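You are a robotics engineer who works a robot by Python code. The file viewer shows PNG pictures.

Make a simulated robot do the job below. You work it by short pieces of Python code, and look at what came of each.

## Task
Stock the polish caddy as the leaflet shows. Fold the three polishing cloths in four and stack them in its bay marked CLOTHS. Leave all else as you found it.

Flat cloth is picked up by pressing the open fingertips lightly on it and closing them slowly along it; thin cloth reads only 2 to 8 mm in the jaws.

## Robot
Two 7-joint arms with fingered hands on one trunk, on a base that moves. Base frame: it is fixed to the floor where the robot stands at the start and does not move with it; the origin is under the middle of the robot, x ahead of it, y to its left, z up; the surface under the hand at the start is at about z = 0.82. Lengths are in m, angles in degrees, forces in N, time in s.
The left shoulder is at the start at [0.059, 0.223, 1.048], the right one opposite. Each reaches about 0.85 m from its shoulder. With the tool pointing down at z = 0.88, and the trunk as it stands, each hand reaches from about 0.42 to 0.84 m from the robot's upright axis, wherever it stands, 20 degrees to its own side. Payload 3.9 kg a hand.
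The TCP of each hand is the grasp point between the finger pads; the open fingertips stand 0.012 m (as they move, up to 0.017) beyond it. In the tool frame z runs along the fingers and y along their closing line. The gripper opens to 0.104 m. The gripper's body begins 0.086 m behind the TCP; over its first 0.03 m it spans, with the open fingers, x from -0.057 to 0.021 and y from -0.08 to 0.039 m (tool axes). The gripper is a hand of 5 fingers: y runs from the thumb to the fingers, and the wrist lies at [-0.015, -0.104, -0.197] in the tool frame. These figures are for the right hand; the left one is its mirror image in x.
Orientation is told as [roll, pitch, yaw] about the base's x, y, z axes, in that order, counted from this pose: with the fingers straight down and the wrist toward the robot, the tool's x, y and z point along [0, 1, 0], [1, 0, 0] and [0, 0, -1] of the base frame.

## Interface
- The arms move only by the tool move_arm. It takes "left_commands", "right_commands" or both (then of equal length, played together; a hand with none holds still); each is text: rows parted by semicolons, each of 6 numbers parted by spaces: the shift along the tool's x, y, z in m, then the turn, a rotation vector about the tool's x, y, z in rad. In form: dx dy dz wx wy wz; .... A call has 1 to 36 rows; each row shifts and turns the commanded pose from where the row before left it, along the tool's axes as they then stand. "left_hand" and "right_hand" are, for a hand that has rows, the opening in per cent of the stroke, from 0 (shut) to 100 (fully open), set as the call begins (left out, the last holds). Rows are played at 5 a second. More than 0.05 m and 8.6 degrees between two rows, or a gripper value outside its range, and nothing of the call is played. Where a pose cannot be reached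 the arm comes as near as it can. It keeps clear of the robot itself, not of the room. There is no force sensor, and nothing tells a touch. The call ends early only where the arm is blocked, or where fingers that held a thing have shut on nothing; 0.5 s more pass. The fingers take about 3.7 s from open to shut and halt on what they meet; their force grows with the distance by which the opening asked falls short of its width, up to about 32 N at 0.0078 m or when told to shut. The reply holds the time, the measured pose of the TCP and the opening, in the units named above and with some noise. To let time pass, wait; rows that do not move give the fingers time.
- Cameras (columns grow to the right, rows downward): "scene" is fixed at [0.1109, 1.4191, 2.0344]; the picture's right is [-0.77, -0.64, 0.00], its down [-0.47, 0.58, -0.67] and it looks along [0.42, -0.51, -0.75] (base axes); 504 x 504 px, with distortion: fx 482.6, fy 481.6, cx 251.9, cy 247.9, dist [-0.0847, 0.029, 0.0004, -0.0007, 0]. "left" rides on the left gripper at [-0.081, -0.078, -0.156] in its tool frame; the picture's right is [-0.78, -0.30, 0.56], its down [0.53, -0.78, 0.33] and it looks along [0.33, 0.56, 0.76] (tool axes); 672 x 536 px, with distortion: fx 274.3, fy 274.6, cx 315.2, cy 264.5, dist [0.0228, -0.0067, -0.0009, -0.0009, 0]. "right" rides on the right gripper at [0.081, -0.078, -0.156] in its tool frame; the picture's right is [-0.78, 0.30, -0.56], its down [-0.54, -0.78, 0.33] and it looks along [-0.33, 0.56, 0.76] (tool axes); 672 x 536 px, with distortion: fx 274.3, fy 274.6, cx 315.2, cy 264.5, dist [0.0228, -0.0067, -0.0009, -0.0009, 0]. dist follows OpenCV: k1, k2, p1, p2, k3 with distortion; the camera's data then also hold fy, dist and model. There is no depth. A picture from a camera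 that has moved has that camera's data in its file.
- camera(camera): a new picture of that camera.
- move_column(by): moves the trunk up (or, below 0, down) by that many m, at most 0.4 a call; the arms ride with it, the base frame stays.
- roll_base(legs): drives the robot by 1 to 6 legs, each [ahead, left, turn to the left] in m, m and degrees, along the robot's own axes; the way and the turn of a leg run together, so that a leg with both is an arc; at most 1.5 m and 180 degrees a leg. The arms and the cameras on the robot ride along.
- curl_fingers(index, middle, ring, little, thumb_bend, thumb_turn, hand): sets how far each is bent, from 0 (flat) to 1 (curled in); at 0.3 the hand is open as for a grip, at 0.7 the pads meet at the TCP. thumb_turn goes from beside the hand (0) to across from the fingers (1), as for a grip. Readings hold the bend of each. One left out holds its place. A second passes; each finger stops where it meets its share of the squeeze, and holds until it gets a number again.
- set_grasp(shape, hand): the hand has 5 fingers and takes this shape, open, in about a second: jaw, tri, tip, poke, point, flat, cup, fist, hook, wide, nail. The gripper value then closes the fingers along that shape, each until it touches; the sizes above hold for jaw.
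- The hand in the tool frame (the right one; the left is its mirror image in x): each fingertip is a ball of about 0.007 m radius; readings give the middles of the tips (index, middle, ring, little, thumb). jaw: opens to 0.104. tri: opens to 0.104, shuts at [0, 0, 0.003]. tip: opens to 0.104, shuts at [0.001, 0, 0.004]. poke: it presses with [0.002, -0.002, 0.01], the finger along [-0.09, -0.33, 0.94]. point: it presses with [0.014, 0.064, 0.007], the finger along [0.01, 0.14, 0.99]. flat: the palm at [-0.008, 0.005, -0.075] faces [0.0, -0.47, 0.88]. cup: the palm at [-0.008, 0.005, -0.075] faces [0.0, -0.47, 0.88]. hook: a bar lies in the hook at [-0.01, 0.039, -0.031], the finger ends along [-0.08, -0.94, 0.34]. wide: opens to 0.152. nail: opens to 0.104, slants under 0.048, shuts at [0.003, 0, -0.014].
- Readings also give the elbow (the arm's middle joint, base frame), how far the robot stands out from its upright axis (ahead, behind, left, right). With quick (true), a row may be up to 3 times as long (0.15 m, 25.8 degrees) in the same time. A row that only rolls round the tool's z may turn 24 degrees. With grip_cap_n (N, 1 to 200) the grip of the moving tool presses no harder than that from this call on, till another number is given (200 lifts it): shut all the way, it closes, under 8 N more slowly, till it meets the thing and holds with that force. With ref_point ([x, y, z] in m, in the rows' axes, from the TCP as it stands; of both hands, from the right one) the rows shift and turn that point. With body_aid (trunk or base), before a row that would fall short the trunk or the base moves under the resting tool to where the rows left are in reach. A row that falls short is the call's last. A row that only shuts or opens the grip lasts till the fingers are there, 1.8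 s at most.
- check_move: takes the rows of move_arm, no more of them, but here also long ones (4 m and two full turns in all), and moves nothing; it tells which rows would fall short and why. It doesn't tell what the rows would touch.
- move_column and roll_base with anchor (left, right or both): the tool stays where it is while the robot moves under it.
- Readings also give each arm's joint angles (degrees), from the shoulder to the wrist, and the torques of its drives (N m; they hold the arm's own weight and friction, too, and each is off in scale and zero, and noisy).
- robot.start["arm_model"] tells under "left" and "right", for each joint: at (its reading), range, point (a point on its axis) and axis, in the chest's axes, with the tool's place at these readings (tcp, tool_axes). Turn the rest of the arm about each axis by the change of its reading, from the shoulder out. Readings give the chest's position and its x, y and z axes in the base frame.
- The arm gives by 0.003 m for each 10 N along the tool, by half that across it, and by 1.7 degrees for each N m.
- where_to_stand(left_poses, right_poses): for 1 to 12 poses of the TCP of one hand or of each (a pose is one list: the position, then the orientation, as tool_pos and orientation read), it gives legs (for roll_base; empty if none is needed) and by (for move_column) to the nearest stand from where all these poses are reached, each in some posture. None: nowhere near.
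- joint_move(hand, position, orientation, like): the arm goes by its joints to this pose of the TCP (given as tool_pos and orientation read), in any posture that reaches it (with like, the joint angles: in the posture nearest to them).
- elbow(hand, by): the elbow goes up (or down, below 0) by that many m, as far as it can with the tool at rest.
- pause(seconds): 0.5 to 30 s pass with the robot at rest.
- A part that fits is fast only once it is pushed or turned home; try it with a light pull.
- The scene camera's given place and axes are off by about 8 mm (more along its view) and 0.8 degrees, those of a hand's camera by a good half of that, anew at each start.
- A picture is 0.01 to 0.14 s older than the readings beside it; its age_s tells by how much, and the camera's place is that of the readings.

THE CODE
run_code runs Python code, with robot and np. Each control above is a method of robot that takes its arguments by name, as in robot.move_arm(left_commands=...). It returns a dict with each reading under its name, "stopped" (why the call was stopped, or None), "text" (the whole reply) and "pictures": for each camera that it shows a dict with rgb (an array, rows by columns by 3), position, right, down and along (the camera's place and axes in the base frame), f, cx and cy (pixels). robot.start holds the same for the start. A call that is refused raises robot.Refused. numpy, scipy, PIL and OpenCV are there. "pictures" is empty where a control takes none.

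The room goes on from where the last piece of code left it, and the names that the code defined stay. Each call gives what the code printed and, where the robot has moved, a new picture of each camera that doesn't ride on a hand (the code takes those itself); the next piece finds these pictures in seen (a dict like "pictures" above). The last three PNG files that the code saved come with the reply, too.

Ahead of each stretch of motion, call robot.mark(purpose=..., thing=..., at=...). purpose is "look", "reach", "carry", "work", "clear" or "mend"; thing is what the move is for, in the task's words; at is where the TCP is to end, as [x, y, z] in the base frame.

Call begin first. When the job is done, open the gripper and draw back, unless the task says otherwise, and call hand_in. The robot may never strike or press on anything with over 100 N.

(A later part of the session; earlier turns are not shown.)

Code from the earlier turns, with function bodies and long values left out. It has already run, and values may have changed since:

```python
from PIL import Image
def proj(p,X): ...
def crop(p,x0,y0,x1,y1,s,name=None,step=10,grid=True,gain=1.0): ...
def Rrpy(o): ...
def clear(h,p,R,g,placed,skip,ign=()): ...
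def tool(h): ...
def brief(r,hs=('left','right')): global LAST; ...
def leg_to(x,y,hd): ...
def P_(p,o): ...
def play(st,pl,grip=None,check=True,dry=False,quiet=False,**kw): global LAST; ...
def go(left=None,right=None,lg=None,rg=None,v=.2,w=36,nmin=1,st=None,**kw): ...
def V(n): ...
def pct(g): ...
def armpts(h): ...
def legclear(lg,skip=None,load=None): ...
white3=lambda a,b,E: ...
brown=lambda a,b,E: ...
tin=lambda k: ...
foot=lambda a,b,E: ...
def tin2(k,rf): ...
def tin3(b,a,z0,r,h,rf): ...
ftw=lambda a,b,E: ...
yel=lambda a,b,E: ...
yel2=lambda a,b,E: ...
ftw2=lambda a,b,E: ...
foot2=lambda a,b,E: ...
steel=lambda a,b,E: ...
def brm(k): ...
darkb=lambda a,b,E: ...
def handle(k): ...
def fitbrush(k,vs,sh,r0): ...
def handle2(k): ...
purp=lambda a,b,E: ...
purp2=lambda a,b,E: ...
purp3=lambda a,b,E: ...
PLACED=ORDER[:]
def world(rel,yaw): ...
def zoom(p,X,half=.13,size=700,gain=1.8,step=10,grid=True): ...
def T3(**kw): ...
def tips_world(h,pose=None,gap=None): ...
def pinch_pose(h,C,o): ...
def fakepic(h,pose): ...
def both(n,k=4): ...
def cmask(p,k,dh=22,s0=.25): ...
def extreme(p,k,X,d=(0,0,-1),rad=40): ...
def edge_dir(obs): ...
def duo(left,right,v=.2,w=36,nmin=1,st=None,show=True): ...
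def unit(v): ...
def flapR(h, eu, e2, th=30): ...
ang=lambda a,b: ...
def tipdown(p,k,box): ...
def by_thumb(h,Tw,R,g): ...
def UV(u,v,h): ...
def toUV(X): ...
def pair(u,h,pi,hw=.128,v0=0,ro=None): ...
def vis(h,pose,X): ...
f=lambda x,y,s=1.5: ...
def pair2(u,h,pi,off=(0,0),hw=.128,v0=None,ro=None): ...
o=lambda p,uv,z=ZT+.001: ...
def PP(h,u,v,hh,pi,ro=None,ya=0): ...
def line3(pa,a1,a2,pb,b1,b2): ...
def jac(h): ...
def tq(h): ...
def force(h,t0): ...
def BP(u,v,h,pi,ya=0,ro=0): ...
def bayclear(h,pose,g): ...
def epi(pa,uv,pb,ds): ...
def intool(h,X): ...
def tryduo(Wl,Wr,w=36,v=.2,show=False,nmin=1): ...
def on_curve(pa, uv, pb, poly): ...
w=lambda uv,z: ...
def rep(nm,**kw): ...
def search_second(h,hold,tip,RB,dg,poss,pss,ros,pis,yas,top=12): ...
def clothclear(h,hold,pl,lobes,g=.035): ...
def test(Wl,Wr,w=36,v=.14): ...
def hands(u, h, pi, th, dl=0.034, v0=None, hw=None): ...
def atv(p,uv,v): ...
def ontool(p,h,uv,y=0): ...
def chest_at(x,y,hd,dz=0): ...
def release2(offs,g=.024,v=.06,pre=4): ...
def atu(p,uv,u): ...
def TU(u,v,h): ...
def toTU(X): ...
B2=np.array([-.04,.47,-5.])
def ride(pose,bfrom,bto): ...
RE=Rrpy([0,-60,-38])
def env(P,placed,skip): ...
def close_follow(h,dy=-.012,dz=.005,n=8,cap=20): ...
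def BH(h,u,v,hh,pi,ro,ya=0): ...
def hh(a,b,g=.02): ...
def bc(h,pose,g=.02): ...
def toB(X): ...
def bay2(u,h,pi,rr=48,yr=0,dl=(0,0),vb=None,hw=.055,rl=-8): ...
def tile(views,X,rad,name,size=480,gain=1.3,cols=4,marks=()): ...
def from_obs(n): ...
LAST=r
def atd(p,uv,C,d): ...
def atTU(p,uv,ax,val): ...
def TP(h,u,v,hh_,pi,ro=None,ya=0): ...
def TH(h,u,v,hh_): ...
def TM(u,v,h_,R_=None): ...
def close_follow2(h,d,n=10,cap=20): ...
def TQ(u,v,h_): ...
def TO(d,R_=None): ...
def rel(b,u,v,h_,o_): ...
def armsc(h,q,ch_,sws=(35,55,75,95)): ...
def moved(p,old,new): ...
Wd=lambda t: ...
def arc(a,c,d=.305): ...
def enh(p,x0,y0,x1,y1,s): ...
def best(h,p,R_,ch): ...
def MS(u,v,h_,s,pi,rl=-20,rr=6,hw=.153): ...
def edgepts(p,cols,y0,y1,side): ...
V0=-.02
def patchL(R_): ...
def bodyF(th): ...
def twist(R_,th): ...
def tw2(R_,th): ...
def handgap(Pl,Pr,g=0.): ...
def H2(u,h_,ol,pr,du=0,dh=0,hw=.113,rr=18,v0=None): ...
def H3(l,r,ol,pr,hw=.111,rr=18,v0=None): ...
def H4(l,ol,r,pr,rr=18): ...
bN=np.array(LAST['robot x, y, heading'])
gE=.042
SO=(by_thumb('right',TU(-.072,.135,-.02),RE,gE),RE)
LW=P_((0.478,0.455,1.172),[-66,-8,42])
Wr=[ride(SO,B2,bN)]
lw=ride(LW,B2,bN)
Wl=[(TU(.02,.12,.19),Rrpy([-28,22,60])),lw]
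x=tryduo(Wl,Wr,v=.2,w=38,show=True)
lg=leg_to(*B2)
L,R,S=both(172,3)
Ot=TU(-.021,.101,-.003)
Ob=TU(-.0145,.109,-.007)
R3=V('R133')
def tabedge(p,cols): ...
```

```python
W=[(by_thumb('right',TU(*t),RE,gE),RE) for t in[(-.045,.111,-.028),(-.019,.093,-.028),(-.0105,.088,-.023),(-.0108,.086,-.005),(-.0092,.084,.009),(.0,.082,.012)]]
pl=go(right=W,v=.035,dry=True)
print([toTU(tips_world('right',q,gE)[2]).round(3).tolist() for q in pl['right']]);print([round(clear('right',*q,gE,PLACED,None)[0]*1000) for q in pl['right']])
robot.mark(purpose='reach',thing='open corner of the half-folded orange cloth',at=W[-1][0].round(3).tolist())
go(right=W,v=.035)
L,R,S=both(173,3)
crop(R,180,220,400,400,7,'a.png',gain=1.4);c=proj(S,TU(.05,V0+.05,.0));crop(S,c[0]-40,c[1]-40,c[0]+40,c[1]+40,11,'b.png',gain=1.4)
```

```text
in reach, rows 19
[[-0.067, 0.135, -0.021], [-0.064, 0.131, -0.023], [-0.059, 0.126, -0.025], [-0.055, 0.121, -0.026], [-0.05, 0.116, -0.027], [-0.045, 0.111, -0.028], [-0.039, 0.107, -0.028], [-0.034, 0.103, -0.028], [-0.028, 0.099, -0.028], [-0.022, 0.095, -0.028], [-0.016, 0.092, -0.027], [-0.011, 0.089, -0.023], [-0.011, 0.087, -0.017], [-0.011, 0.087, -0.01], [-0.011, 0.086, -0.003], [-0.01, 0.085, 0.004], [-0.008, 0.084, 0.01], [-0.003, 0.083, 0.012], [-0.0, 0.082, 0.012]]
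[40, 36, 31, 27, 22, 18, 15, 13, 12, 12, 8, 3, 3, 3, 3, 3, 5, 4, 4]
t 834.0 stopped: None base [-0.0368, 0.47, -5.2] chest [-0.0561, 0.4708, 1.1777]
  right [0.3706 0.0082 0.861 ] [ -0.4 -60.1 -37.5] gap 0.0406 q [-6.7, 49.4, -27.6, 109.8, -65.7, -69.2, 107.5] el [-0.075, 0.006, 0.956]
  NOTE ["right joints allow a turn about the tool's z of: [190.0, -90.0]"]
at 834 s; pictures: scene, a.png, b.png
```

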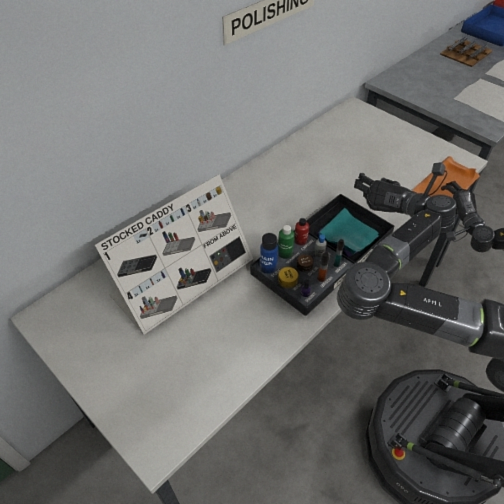

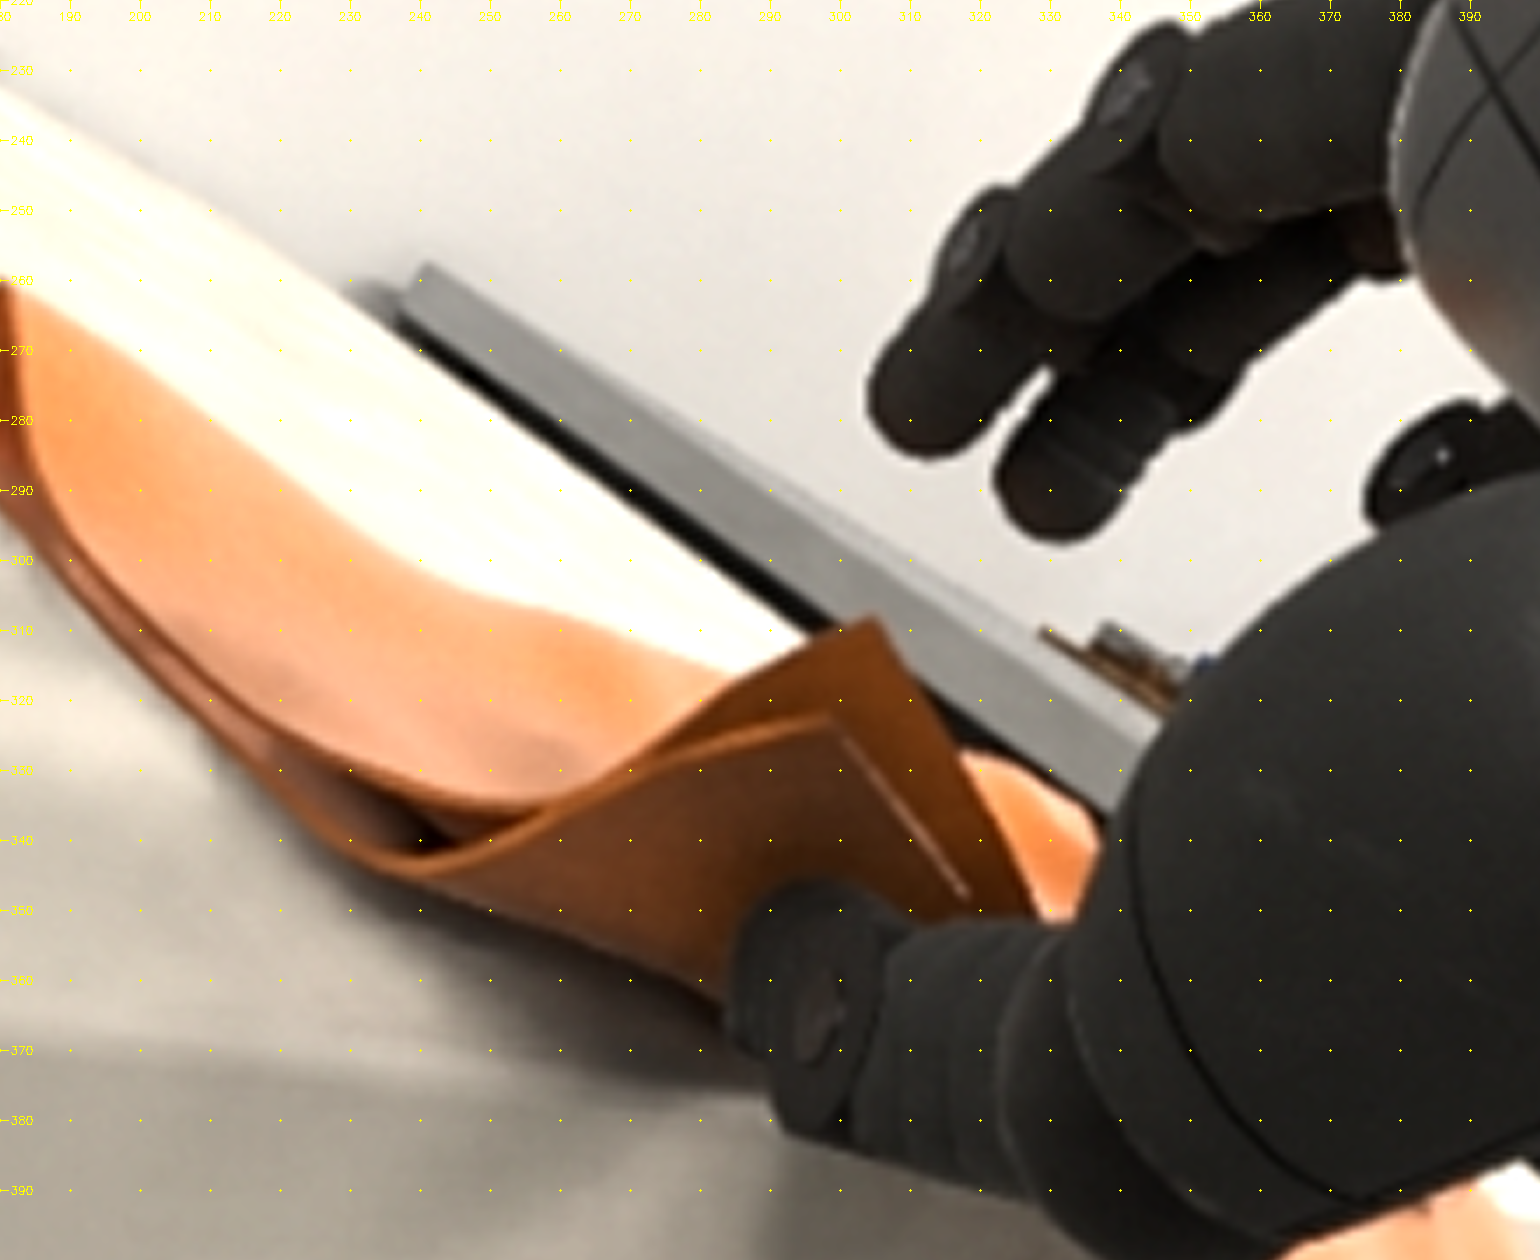

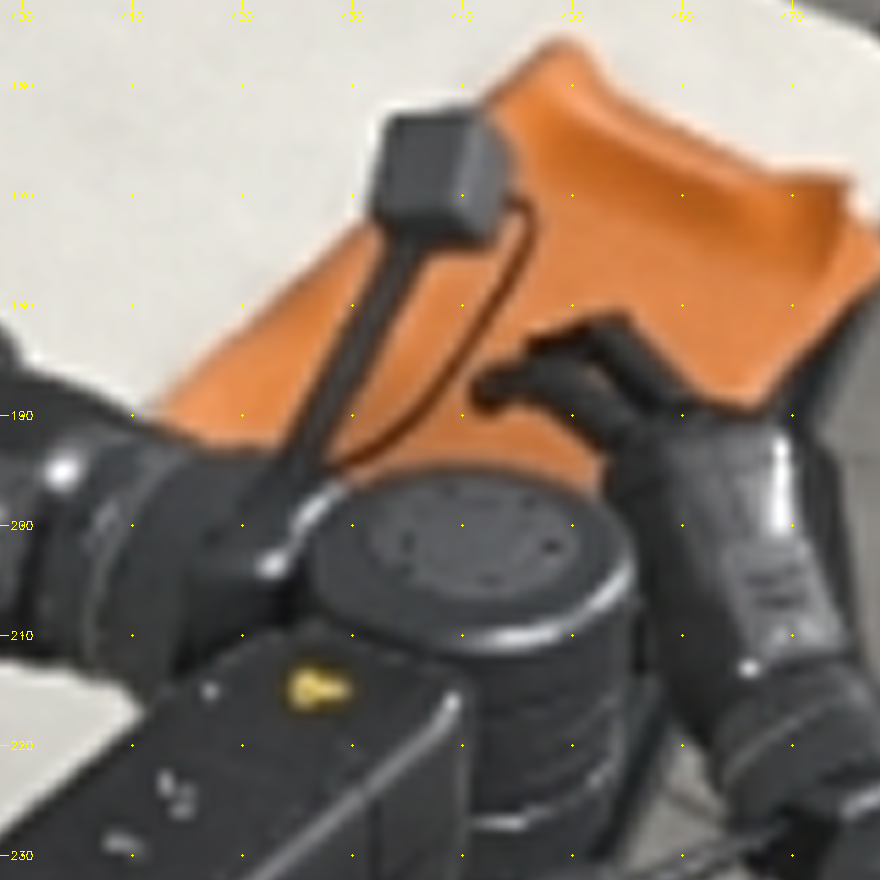

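```python
R4=V('R134');pT=(by_thumb('right',TU(-.001,.085,.012),RE,gE),RE)
for v_ in(.095,.1,.105):
    Y=atTU(R4,(304,318.5),1,v_);Z=atTU(R4,(321,296),1,v_);print('teal',v_,Y,((TU(*Y)-pT[0])@pT[1]).round(3),Z,((TU(*Z)-pT[0])@pT[1]).round(3))
for v_ in(.09,.095,.1,.105):
    Y=atTU(R,(298.5,322),1,v_);Z=atTU(R,(305,308),1,v_);print('orange',v_,Y,intool('right',TU(*Y)).round(3),Z,intool('right',TU(*Z)).round(3))
for v_ in(.075,.082):
    print('hem',[intool('right',TU(*atTU(R,uv,1,v_))).round(3).tolist() for uv in[(318,348),(328,350)]])
print(LAST['right_fingertips'],toTU(tips_world('right')))
```

```text
teal 0.095 [0.0026 0.095  0.0345] [ 0.01 -0.01 -0.01] [0.0009 0.095  0.0515] [ 0.009  0.004 -0.02 ]
teal 0.1 [-0.0007  0.1     0.035 ] [ 0.013 -0.012 -0.015] [-0.0023  0.1     0.0514] [ 0.012  0.001 -0.025]
teal 0.105 [-0.004   0.105   0.0355] [ 0.015 -0.014 -0.02 ] [-0.0055  0.105   0.0513] [ 0.014 -0.001 -0.029]
orange 0.09 [0.0068 0.09   0.0305] [ 0.01  -0.012 -0.005] [0.0083 0.09   0.0398] [ 0.01  -0.003 -0.008]
orange 0.095 [0.0034 0.095  0.0312] [ 0.012 -0.014 -0.01 ] [0.0049 0.095  0.0401] [ 0.013 -0.006 -0.013]
orange 0.1 [0.     0.1    0.0318] [ 0.014 -0.016 -0.015] [0.0014 0.1    0.0404] [ 0.015 -0.008 -0.018]
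orange 0.105 [-0.0034  0.105   0.0324] [ 0.017 -0.019 -0.02 ] [-0.002   0.105   0.0407] [ 0.018 -0.011 -0.023]
hem [[-0.01, -0.02, -0.003], [-0.013, -0.02, -0.009]]
hem [[-0.006, -0.022, -0.01], [-0.009, -0.023, -0.016]]
[[0.0094, 0.0276, 0.0031], [-0.0093, 0.0274, 0.0044], [-0.0252, -0.0082, -0.0554], [-0.0374, -0.0081, -0.0617], [0.0002, -0.0292, 0.0025]] [[ 0.0289  0.0754  0.0611]
 [ 0.0196  0.0592  0.0603]
 [-0.0004  0.0832  0.0122]]
at 834 s; pictures: none, as the robot has not moved
```

```python
robot.mark(purpose='reach',thing='open corner of the half-folded orange cloth',at=tool('right')[0].round(3).tolist())
close_follow('right',dy=-.012,dz=.005);print(LAST['right_fingertips'])
L,R,S=both(174,3)
crop(R,180,220,400,400,7,'a.png',gain=1.6)
```

```text
t 836.2 stopped: None base [-0.0368, 0.47, -5.2] chest [-0.0562, 0.4708, 1.1777]
  right [0.3696 0.0098 0.8472] [ -0.3 -60.1 -37.5] gap 0.0 q [-6.7, 48.0, -28.4, 107.4, -67.8, -68.9, 109.3] el [-0.075, 0.012, 0.951]
  NOTE ["right joints allow a turn about the tool's z of: [180.0, -90.0]"]
[[0.0084, -0.0001, 0.0035], [-0.0083, 0.0032, 0.0046], [-0.0253, -0.0073, -0.0572], [-0.0358, -0.0081, -0.063], [-0.001, -0.0113, 0.0042]]
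at 836 s; pictures: scene, a.png
```

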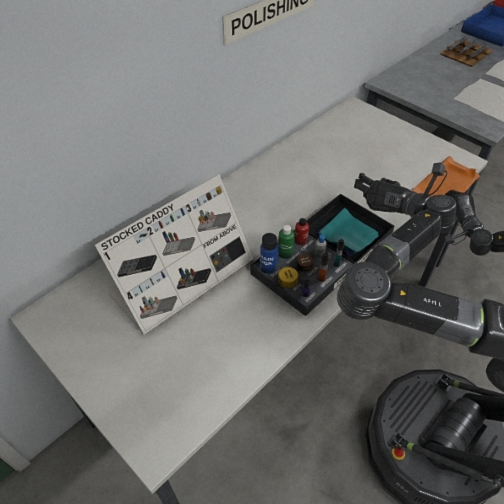

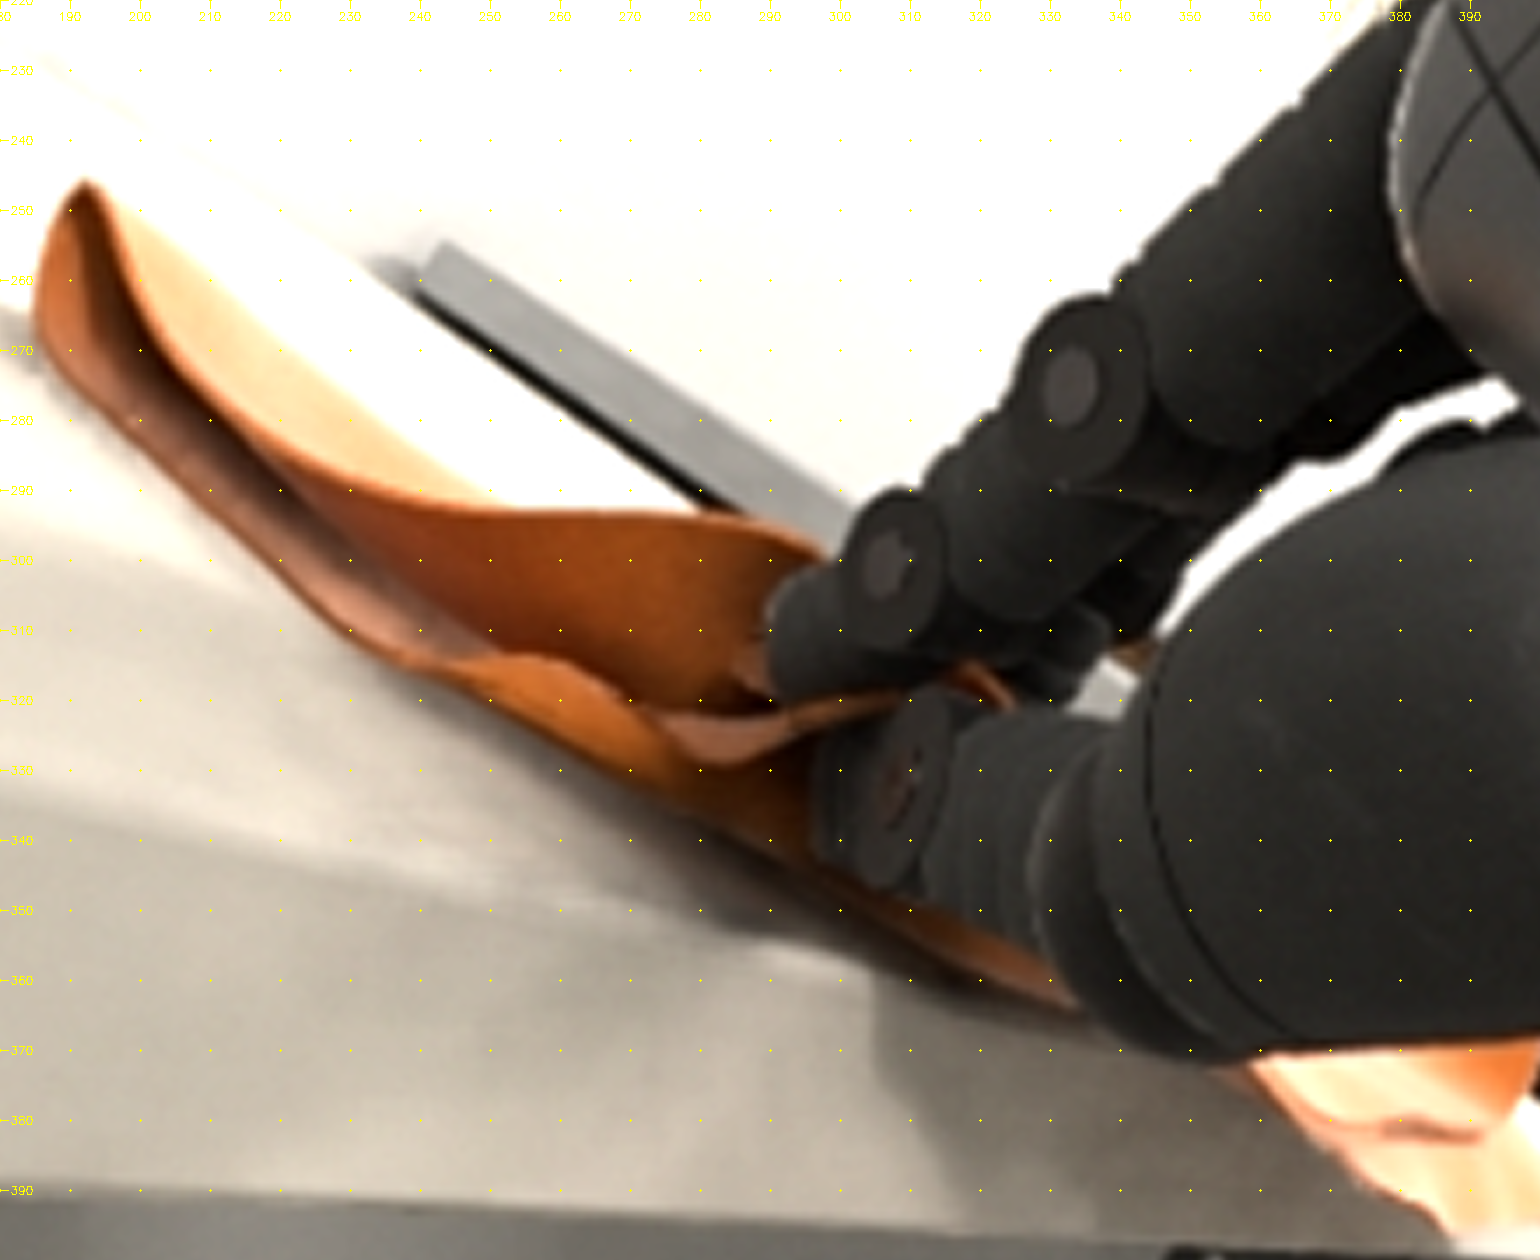

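```python
print(toTU(tips_world('right')))
crop(R,260,270,360,350,16,'a.png',gain=2.6)
c=proj(S,tool('right')[0]);crop(S,c[0]-25,c[1]-25,c[0]+25,c[1]+25,16,'b.png',gain=1.5)
for v_ in(.07,.08,.09):
    Z=atTU(R,(297,298.5),1,v_);print(v_,Z,intool('right',TU(*Z)).round(3),proj(S,TU(*Z)).round(1))
```

```text
[[0.0159 0.0833 0.0232]
 [0.009  0.0679 0.0255]
 [0.0066 0.0781 0.0131]]
0.07 [0.0326 0.07   0.027 ] [0.006 0.014 0.02 ] [438.8 194.3]
0.08 [0.0251 0.08   0.0275] [0.011 0.008 0.01 ] [439.3 196.6]
0.09 [0.0175 0.09   0.028 ] [ 0.015  0.003 -0.001] [439.9 198.8]
at 836 s; pictures: a.png, b.png
```

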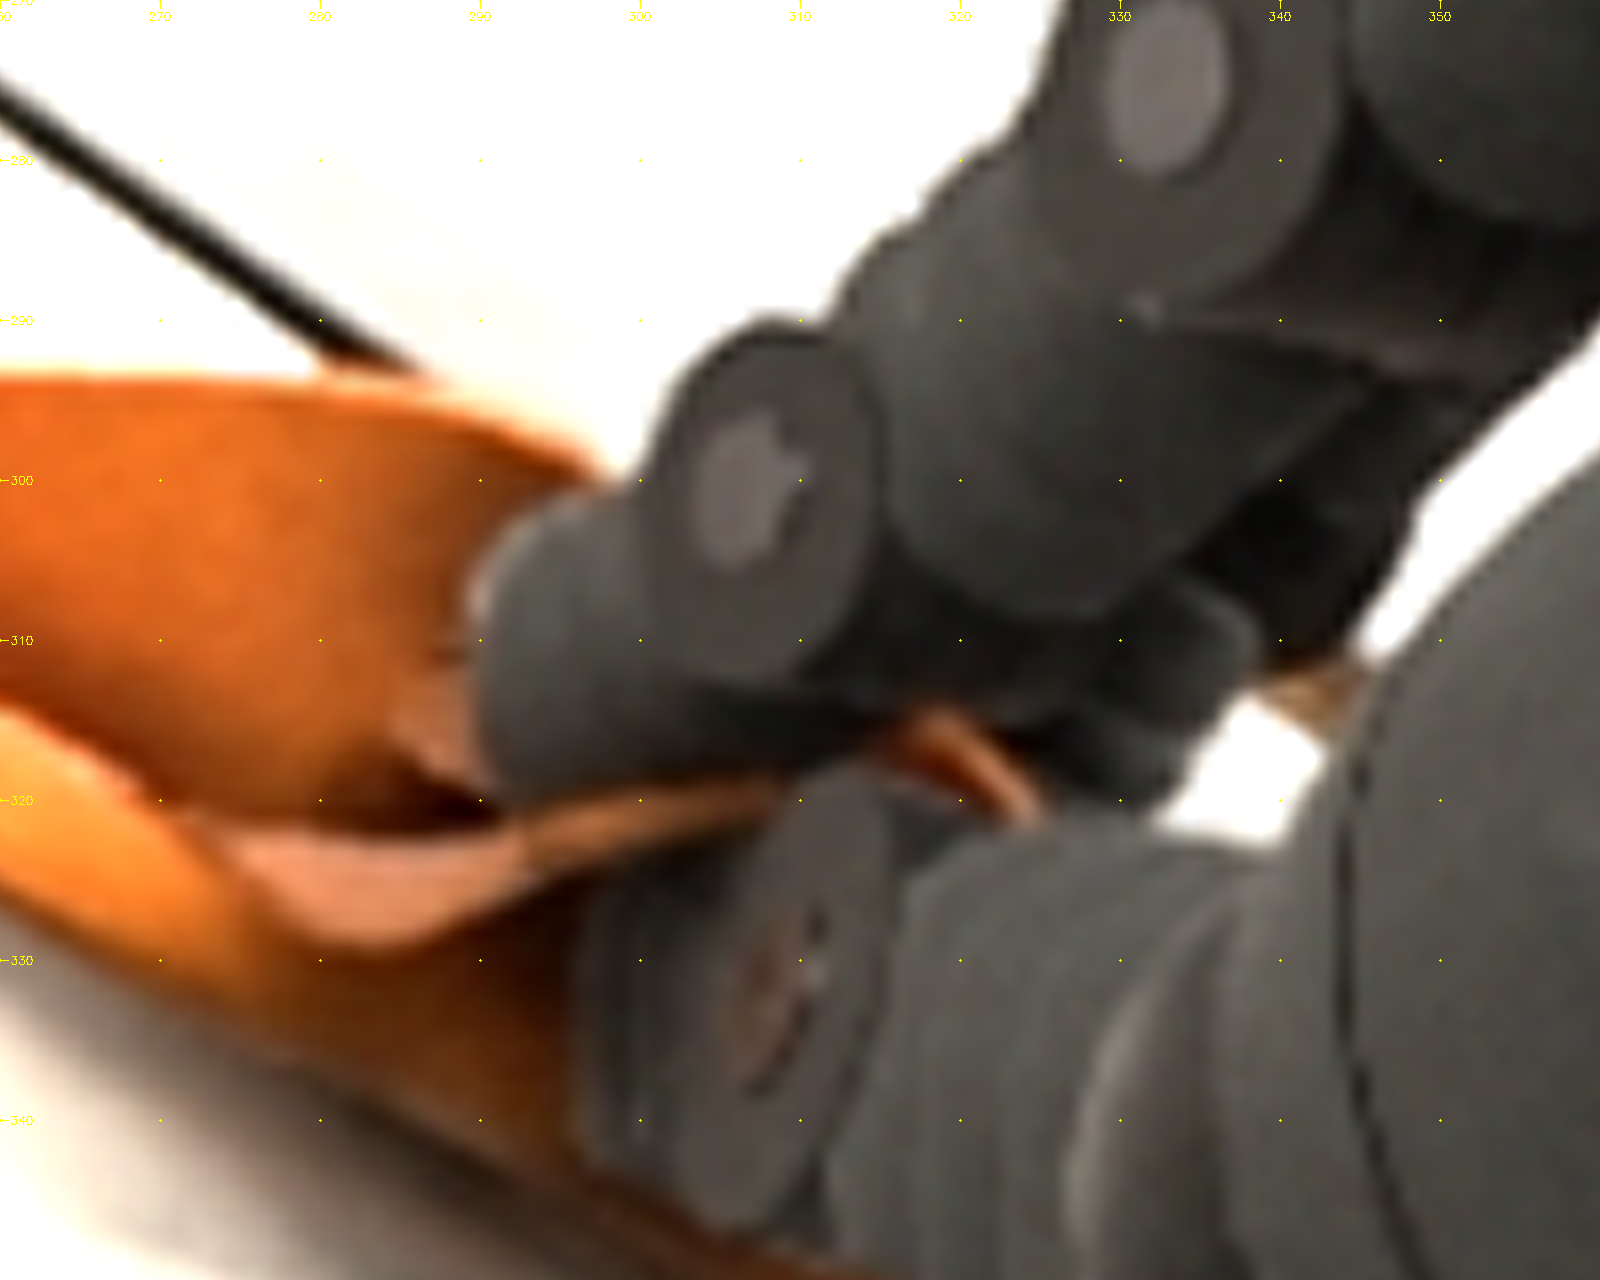

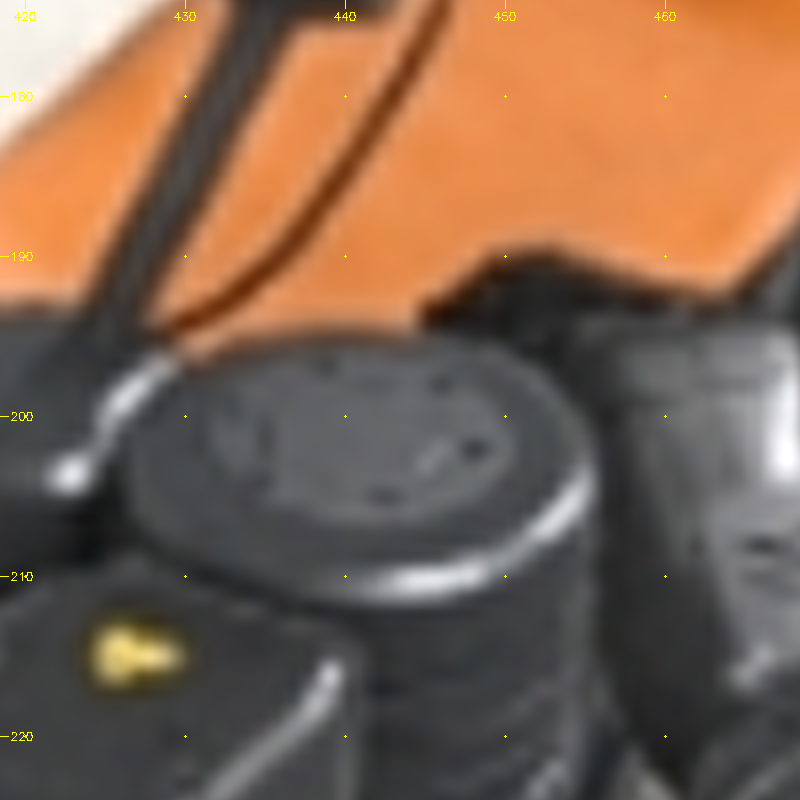

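```python
g2=.046
Pn=(by_thumb('right',TU(-.003,.083,.010),RE,g2),RE)
p0,R0=tool('right');n=7
pl={'right':[(p0+(Pn[0]-p0)*min(1,(i+.6)/(n-1)),RE) for i in range(n)]}
robot.mark(purpose='mend',thing='orange polishing cloth: open the pinch that missed its top layer',at=Pn[0].round(3).tolist())
play({'right':(p0,R0)},pl,{'right':pct(g2)})
L,R,S=both(175,3);print(toTU(tips_world('right')))
crop(R,180,220,400,400,7,'a.png',gain=1.6)
```

```text
t 838.1 stopped: None base [-0.0368, 0.47, -5.2] chest [-0.0562, 0.4708, 1.1777]
  right [0.3671 0.0073 0.86  ] [ -0.  -59.6 -38.3] gap 0.0477 q [-7.5, 49.3, -26.9, 110.3, -65.2, -69.4, 107.1] el [-0.078, 0.007, 0.956]
  NOTE ["right joints allow a turn about the tool's z of: [190.0, -90.0]"]
[[ 0.0265  0.0713  0.0611]
 [ 0.0183  0.0577  0.0627]
 [-0.0053  0.0831  0.0079]]
at 838 s; pictures: scene, a.png
```

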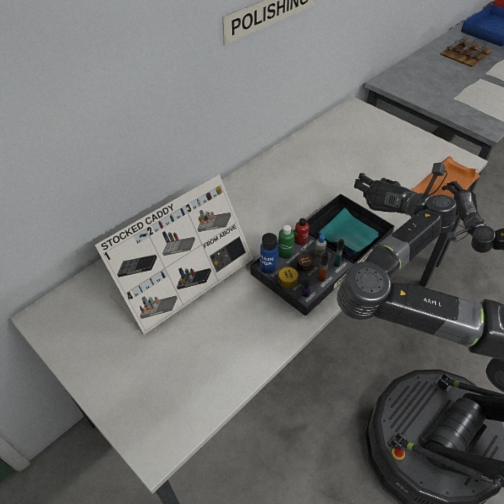

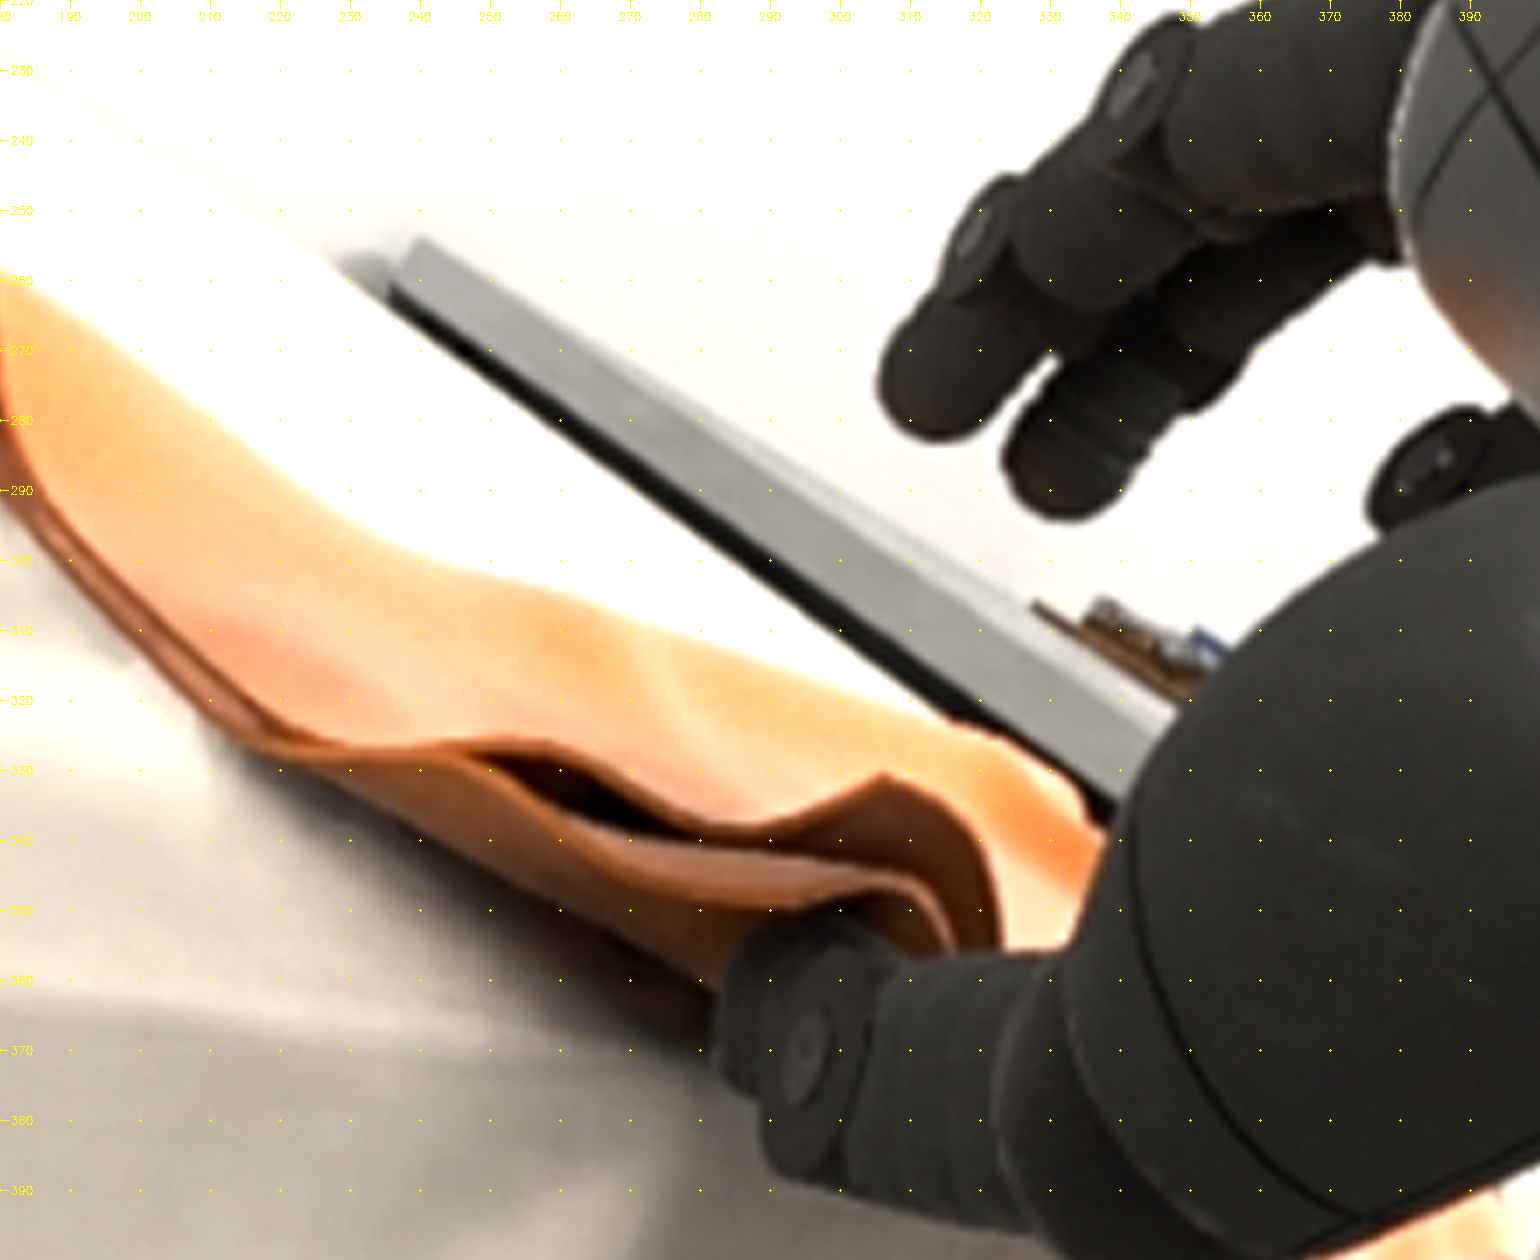

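```python
RE2=Rrpy([0,-48,-38]);tl=np.array(LAST['right_fingertips'][4]);T0=tips_world('right')[2]
Pn=(T0+[0,0,.0005]-RE2@tl,RE2)
robot.mark(purpose='mend',thing='orange polishing cloth: take both layers of the open corner',at=Pn[0].round(3).tolist())
go(right=[Pn],v=.04,w=16)
L,R,S=both(176,3);print(toTU(tips_world('right')))
Image.fromarray(np.hstack([crop(V('R175'),220,270,360,400,6.8,None,gain=1.4),crop(R,220,270,360,400,6.8,None,gain=1.4)])).save('a.png')
```

```text
t 840.0 stopped: None base [-0.0368, 0.47, -5.2] chest [-0.0563, 0.4707, 1.1777]
  right [0.3723 0.0039 0.8571] [  0.2 -48.4 -38.1] gap 0.047 q [-6.6, 52.8, -23.6, 115.4, -47.0, -67.0, 97.8] el [-0.073, -0.008, 0.972]
  NOTE ["right joints allow a turn about the tool's z of: [300.0, -80.0]"]
[[ 0.0355  0.0662  0.0542]
 [ 0.0277  0.0523  0.0556]
 [-0.0031  0.0823  0.0091]]
at 840 s; pictures: scene, a.png
```

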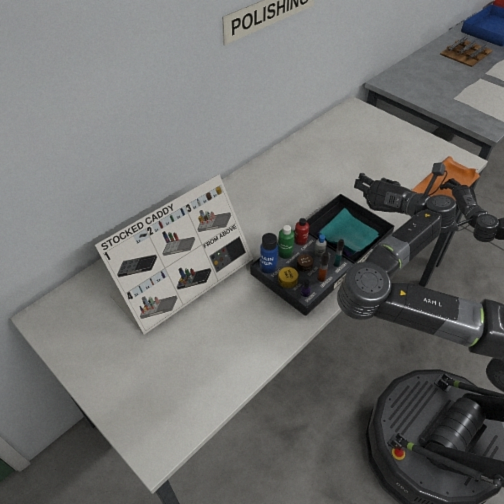

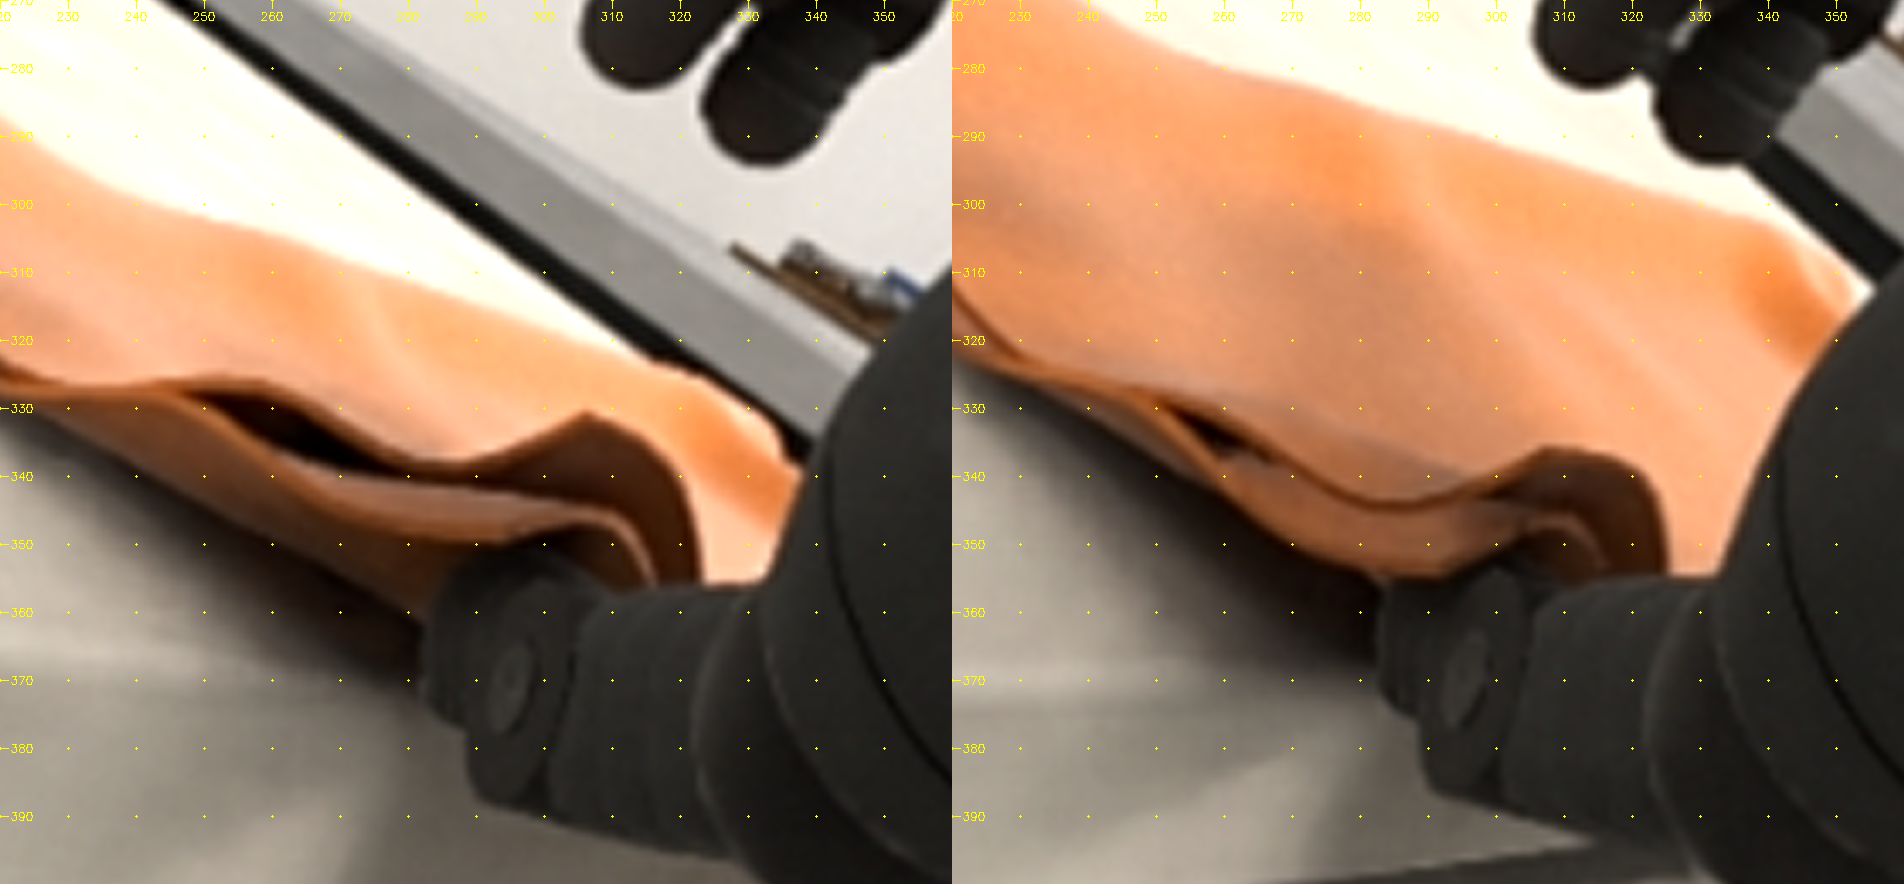

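```python
for nm,a,b in(('top',(306,330.5),(307,336)),('bottom',(309,345.5),(311,345.5)),('top side',(284,338),(284,344)),('bot side',(285,349),(286,354.5))):
    X=T3(R175=a,R176=b);print(nm,toTU(X).round(4),intool('right',X).round(4))
print(LAST['right_fingertips'])
```

```text
[0.3567 0.0235 0.8508] [[-0.1, -0.1], [0.1, 0.1]]
top [-0.0052  0.0904  0.0286] [ 0.0058 -0.0209 -0.0141]
[0.3593 0.0038 0.8415] [[-0.5, -0.3], [0.5, 0.3]]
bottom [-0.001   0.071   0.0193] [-0.0082 -0.0185  0.0027]
[0.3603 0.034  0.8417] [[0.3, 0.2], [-0.3, -0.2]]
top side [-0.0025  0.1012  0.0194] [ 0.0163 -0.0301 -0.0107]
[0.358  0.0296 0.8364] [[0.9, 0.4], [-0.8, -0.5]]
bot side [-0.0045  0.0966  0.0142] [ 0.0114 -0.0335 -0.0066]
[[0.0078, 0.0297, 0.0044], [-0.0081, 0.0314, 0.0042], [-0.0245, -0.0072, -0.0552], [-0.0373, -0.0081, -0.0615], [0.0001, -0.0313, 0.0035]]
at 840 s; pictures: none, as the robot has not moved
```

```python
close_follow('right',dy=-.0165,dz=.001,n=9);print(LAST['right_fingertips'],toTU(tips_world('right')))
L,R,S=both(177,3)
crop(R,220,260,370,390,10,'a.png',gain=1.9)
```

```text
t 842.3 stopped: None base [-0.0368, 0.47, -5.2] chest [-0.0563, 0.4707, 1.1784]
  right [0.3642 0.0104 0.8448] [  0.2 -48.4 -38.1] gap 0.0 q [-7.4, 52.2, -25.6, 114.8, -49.5, -67.9, 99.9] el [-0.076, -0.005, 0.97]
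  NOTE ["right joints allow a turn about the tool's z of: [300.0, -80.0]"]
[[0.0074, 0.001, 0.0041], [-0.0087, 0.0027, 0.005], [-0.0252, -0.007, -0.0563], [-0.0362, -0.0085, -0.0618], [-0.0012, -0.0108, 0.0038]] [[ 0.0105  0.0822  0.0206]
 [ 0.0032  0.0677  0.0212]
 [-0.0009  0.0794  0.0119]]
at 843 s; pictures: scene, a.png
```

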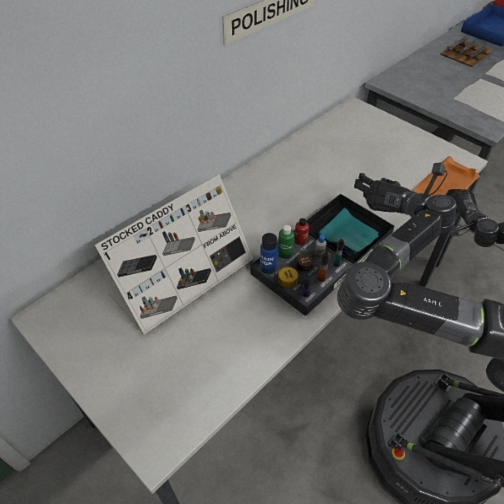

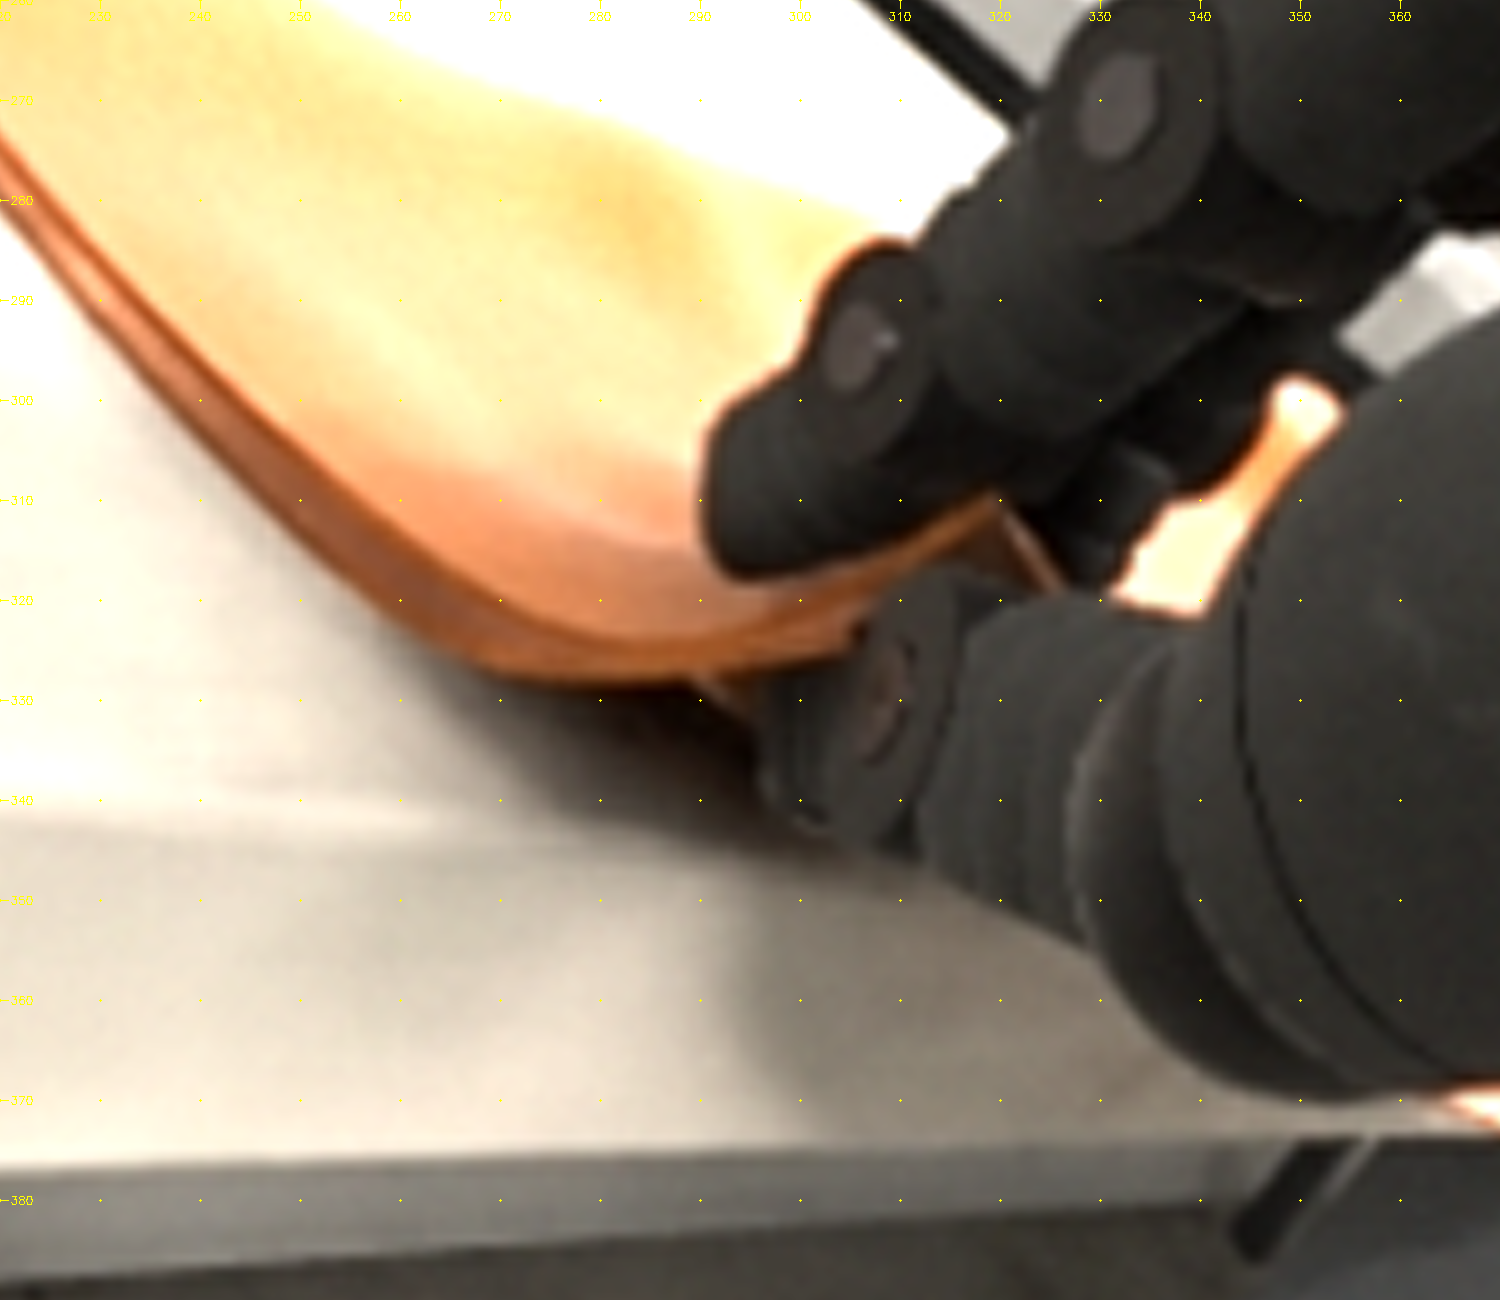

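```python
Wr=[((0.392,0.018,0.92),[6,-43,-38]),((0.45,0.04,1.05),[18,-26,-38]),((0.52,0.13,1.185),[26,-11,-44]),((0.60,0.30,1.245),[30,-5,-52])]
x=tryduo([tool('left')],Wr,w=36,v=.12,show=True)
robot.mark(purpose='carry',thing='half-folded orange polishing cloth',at=[0.60,0.30,1.245])
go(right=Wr,v=.12,w=36);brief(robot.pause(seconds=2.5),())
L,R,S=both(178,3);lp=tool('right')[0]
Image.fromarray(np.hstack([crop(L,0,0,672,536,1.4,None,grid=False,gain=1.3),crop(R,0,0,672,536,1.4,None,grid=False,gain=1.3)])).save('a.png')
crop(S,300,60,440,240,6,'c.png',gain=1.4)
```

```text
dist [558, 546, 530, 515, 501, 487, 474, 462, 449, 437, 425, 412, 398, 384, 370, 355, 340, 325, 310, 294, 279, 264, 250, 236, 223, 214, 209]
clear 134 rows 27
{'left': [17, 17, 17, 17, 17, 17, 17, 17, 17, 17, 17, 17, 17, 17, 17, 17, 17, 17, 17, 17, 17, 17, 17, 17, 17, 17, 17], 'right': [28, 25, 22, 20, 19, 18, 18, 18, 20, 22, 24, 26, 28, 30, 30, 30, 30, 30, 30, 30, 30, 30, 30, 29, 27, 27, 27]}
ok rows 27 dist 0.209 0.558
t 849.3 stopped: None base [-0.0368, 0.47, -5.2] chest [-0.0541, 0.472, 1.1779]
  right [0.5999 0.3006 1.2451] [ 30.   -5.  -51.7] gap 0.0 q [92.6, 11.5, -44.0, 73.5, 24.9, -105.1, 85.2] el [0.281, 0.165, 1.194]
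  NOTE ["right joints allow a turn about the tool's z of: [50.0, -140.0]"]
t 852.4 stopped: None base [-0.0368, 0.47, -5.2] chest [-0.0541, 0.472, 1.1779]
at 852 s; pictures: scene, a.png, c.png
```

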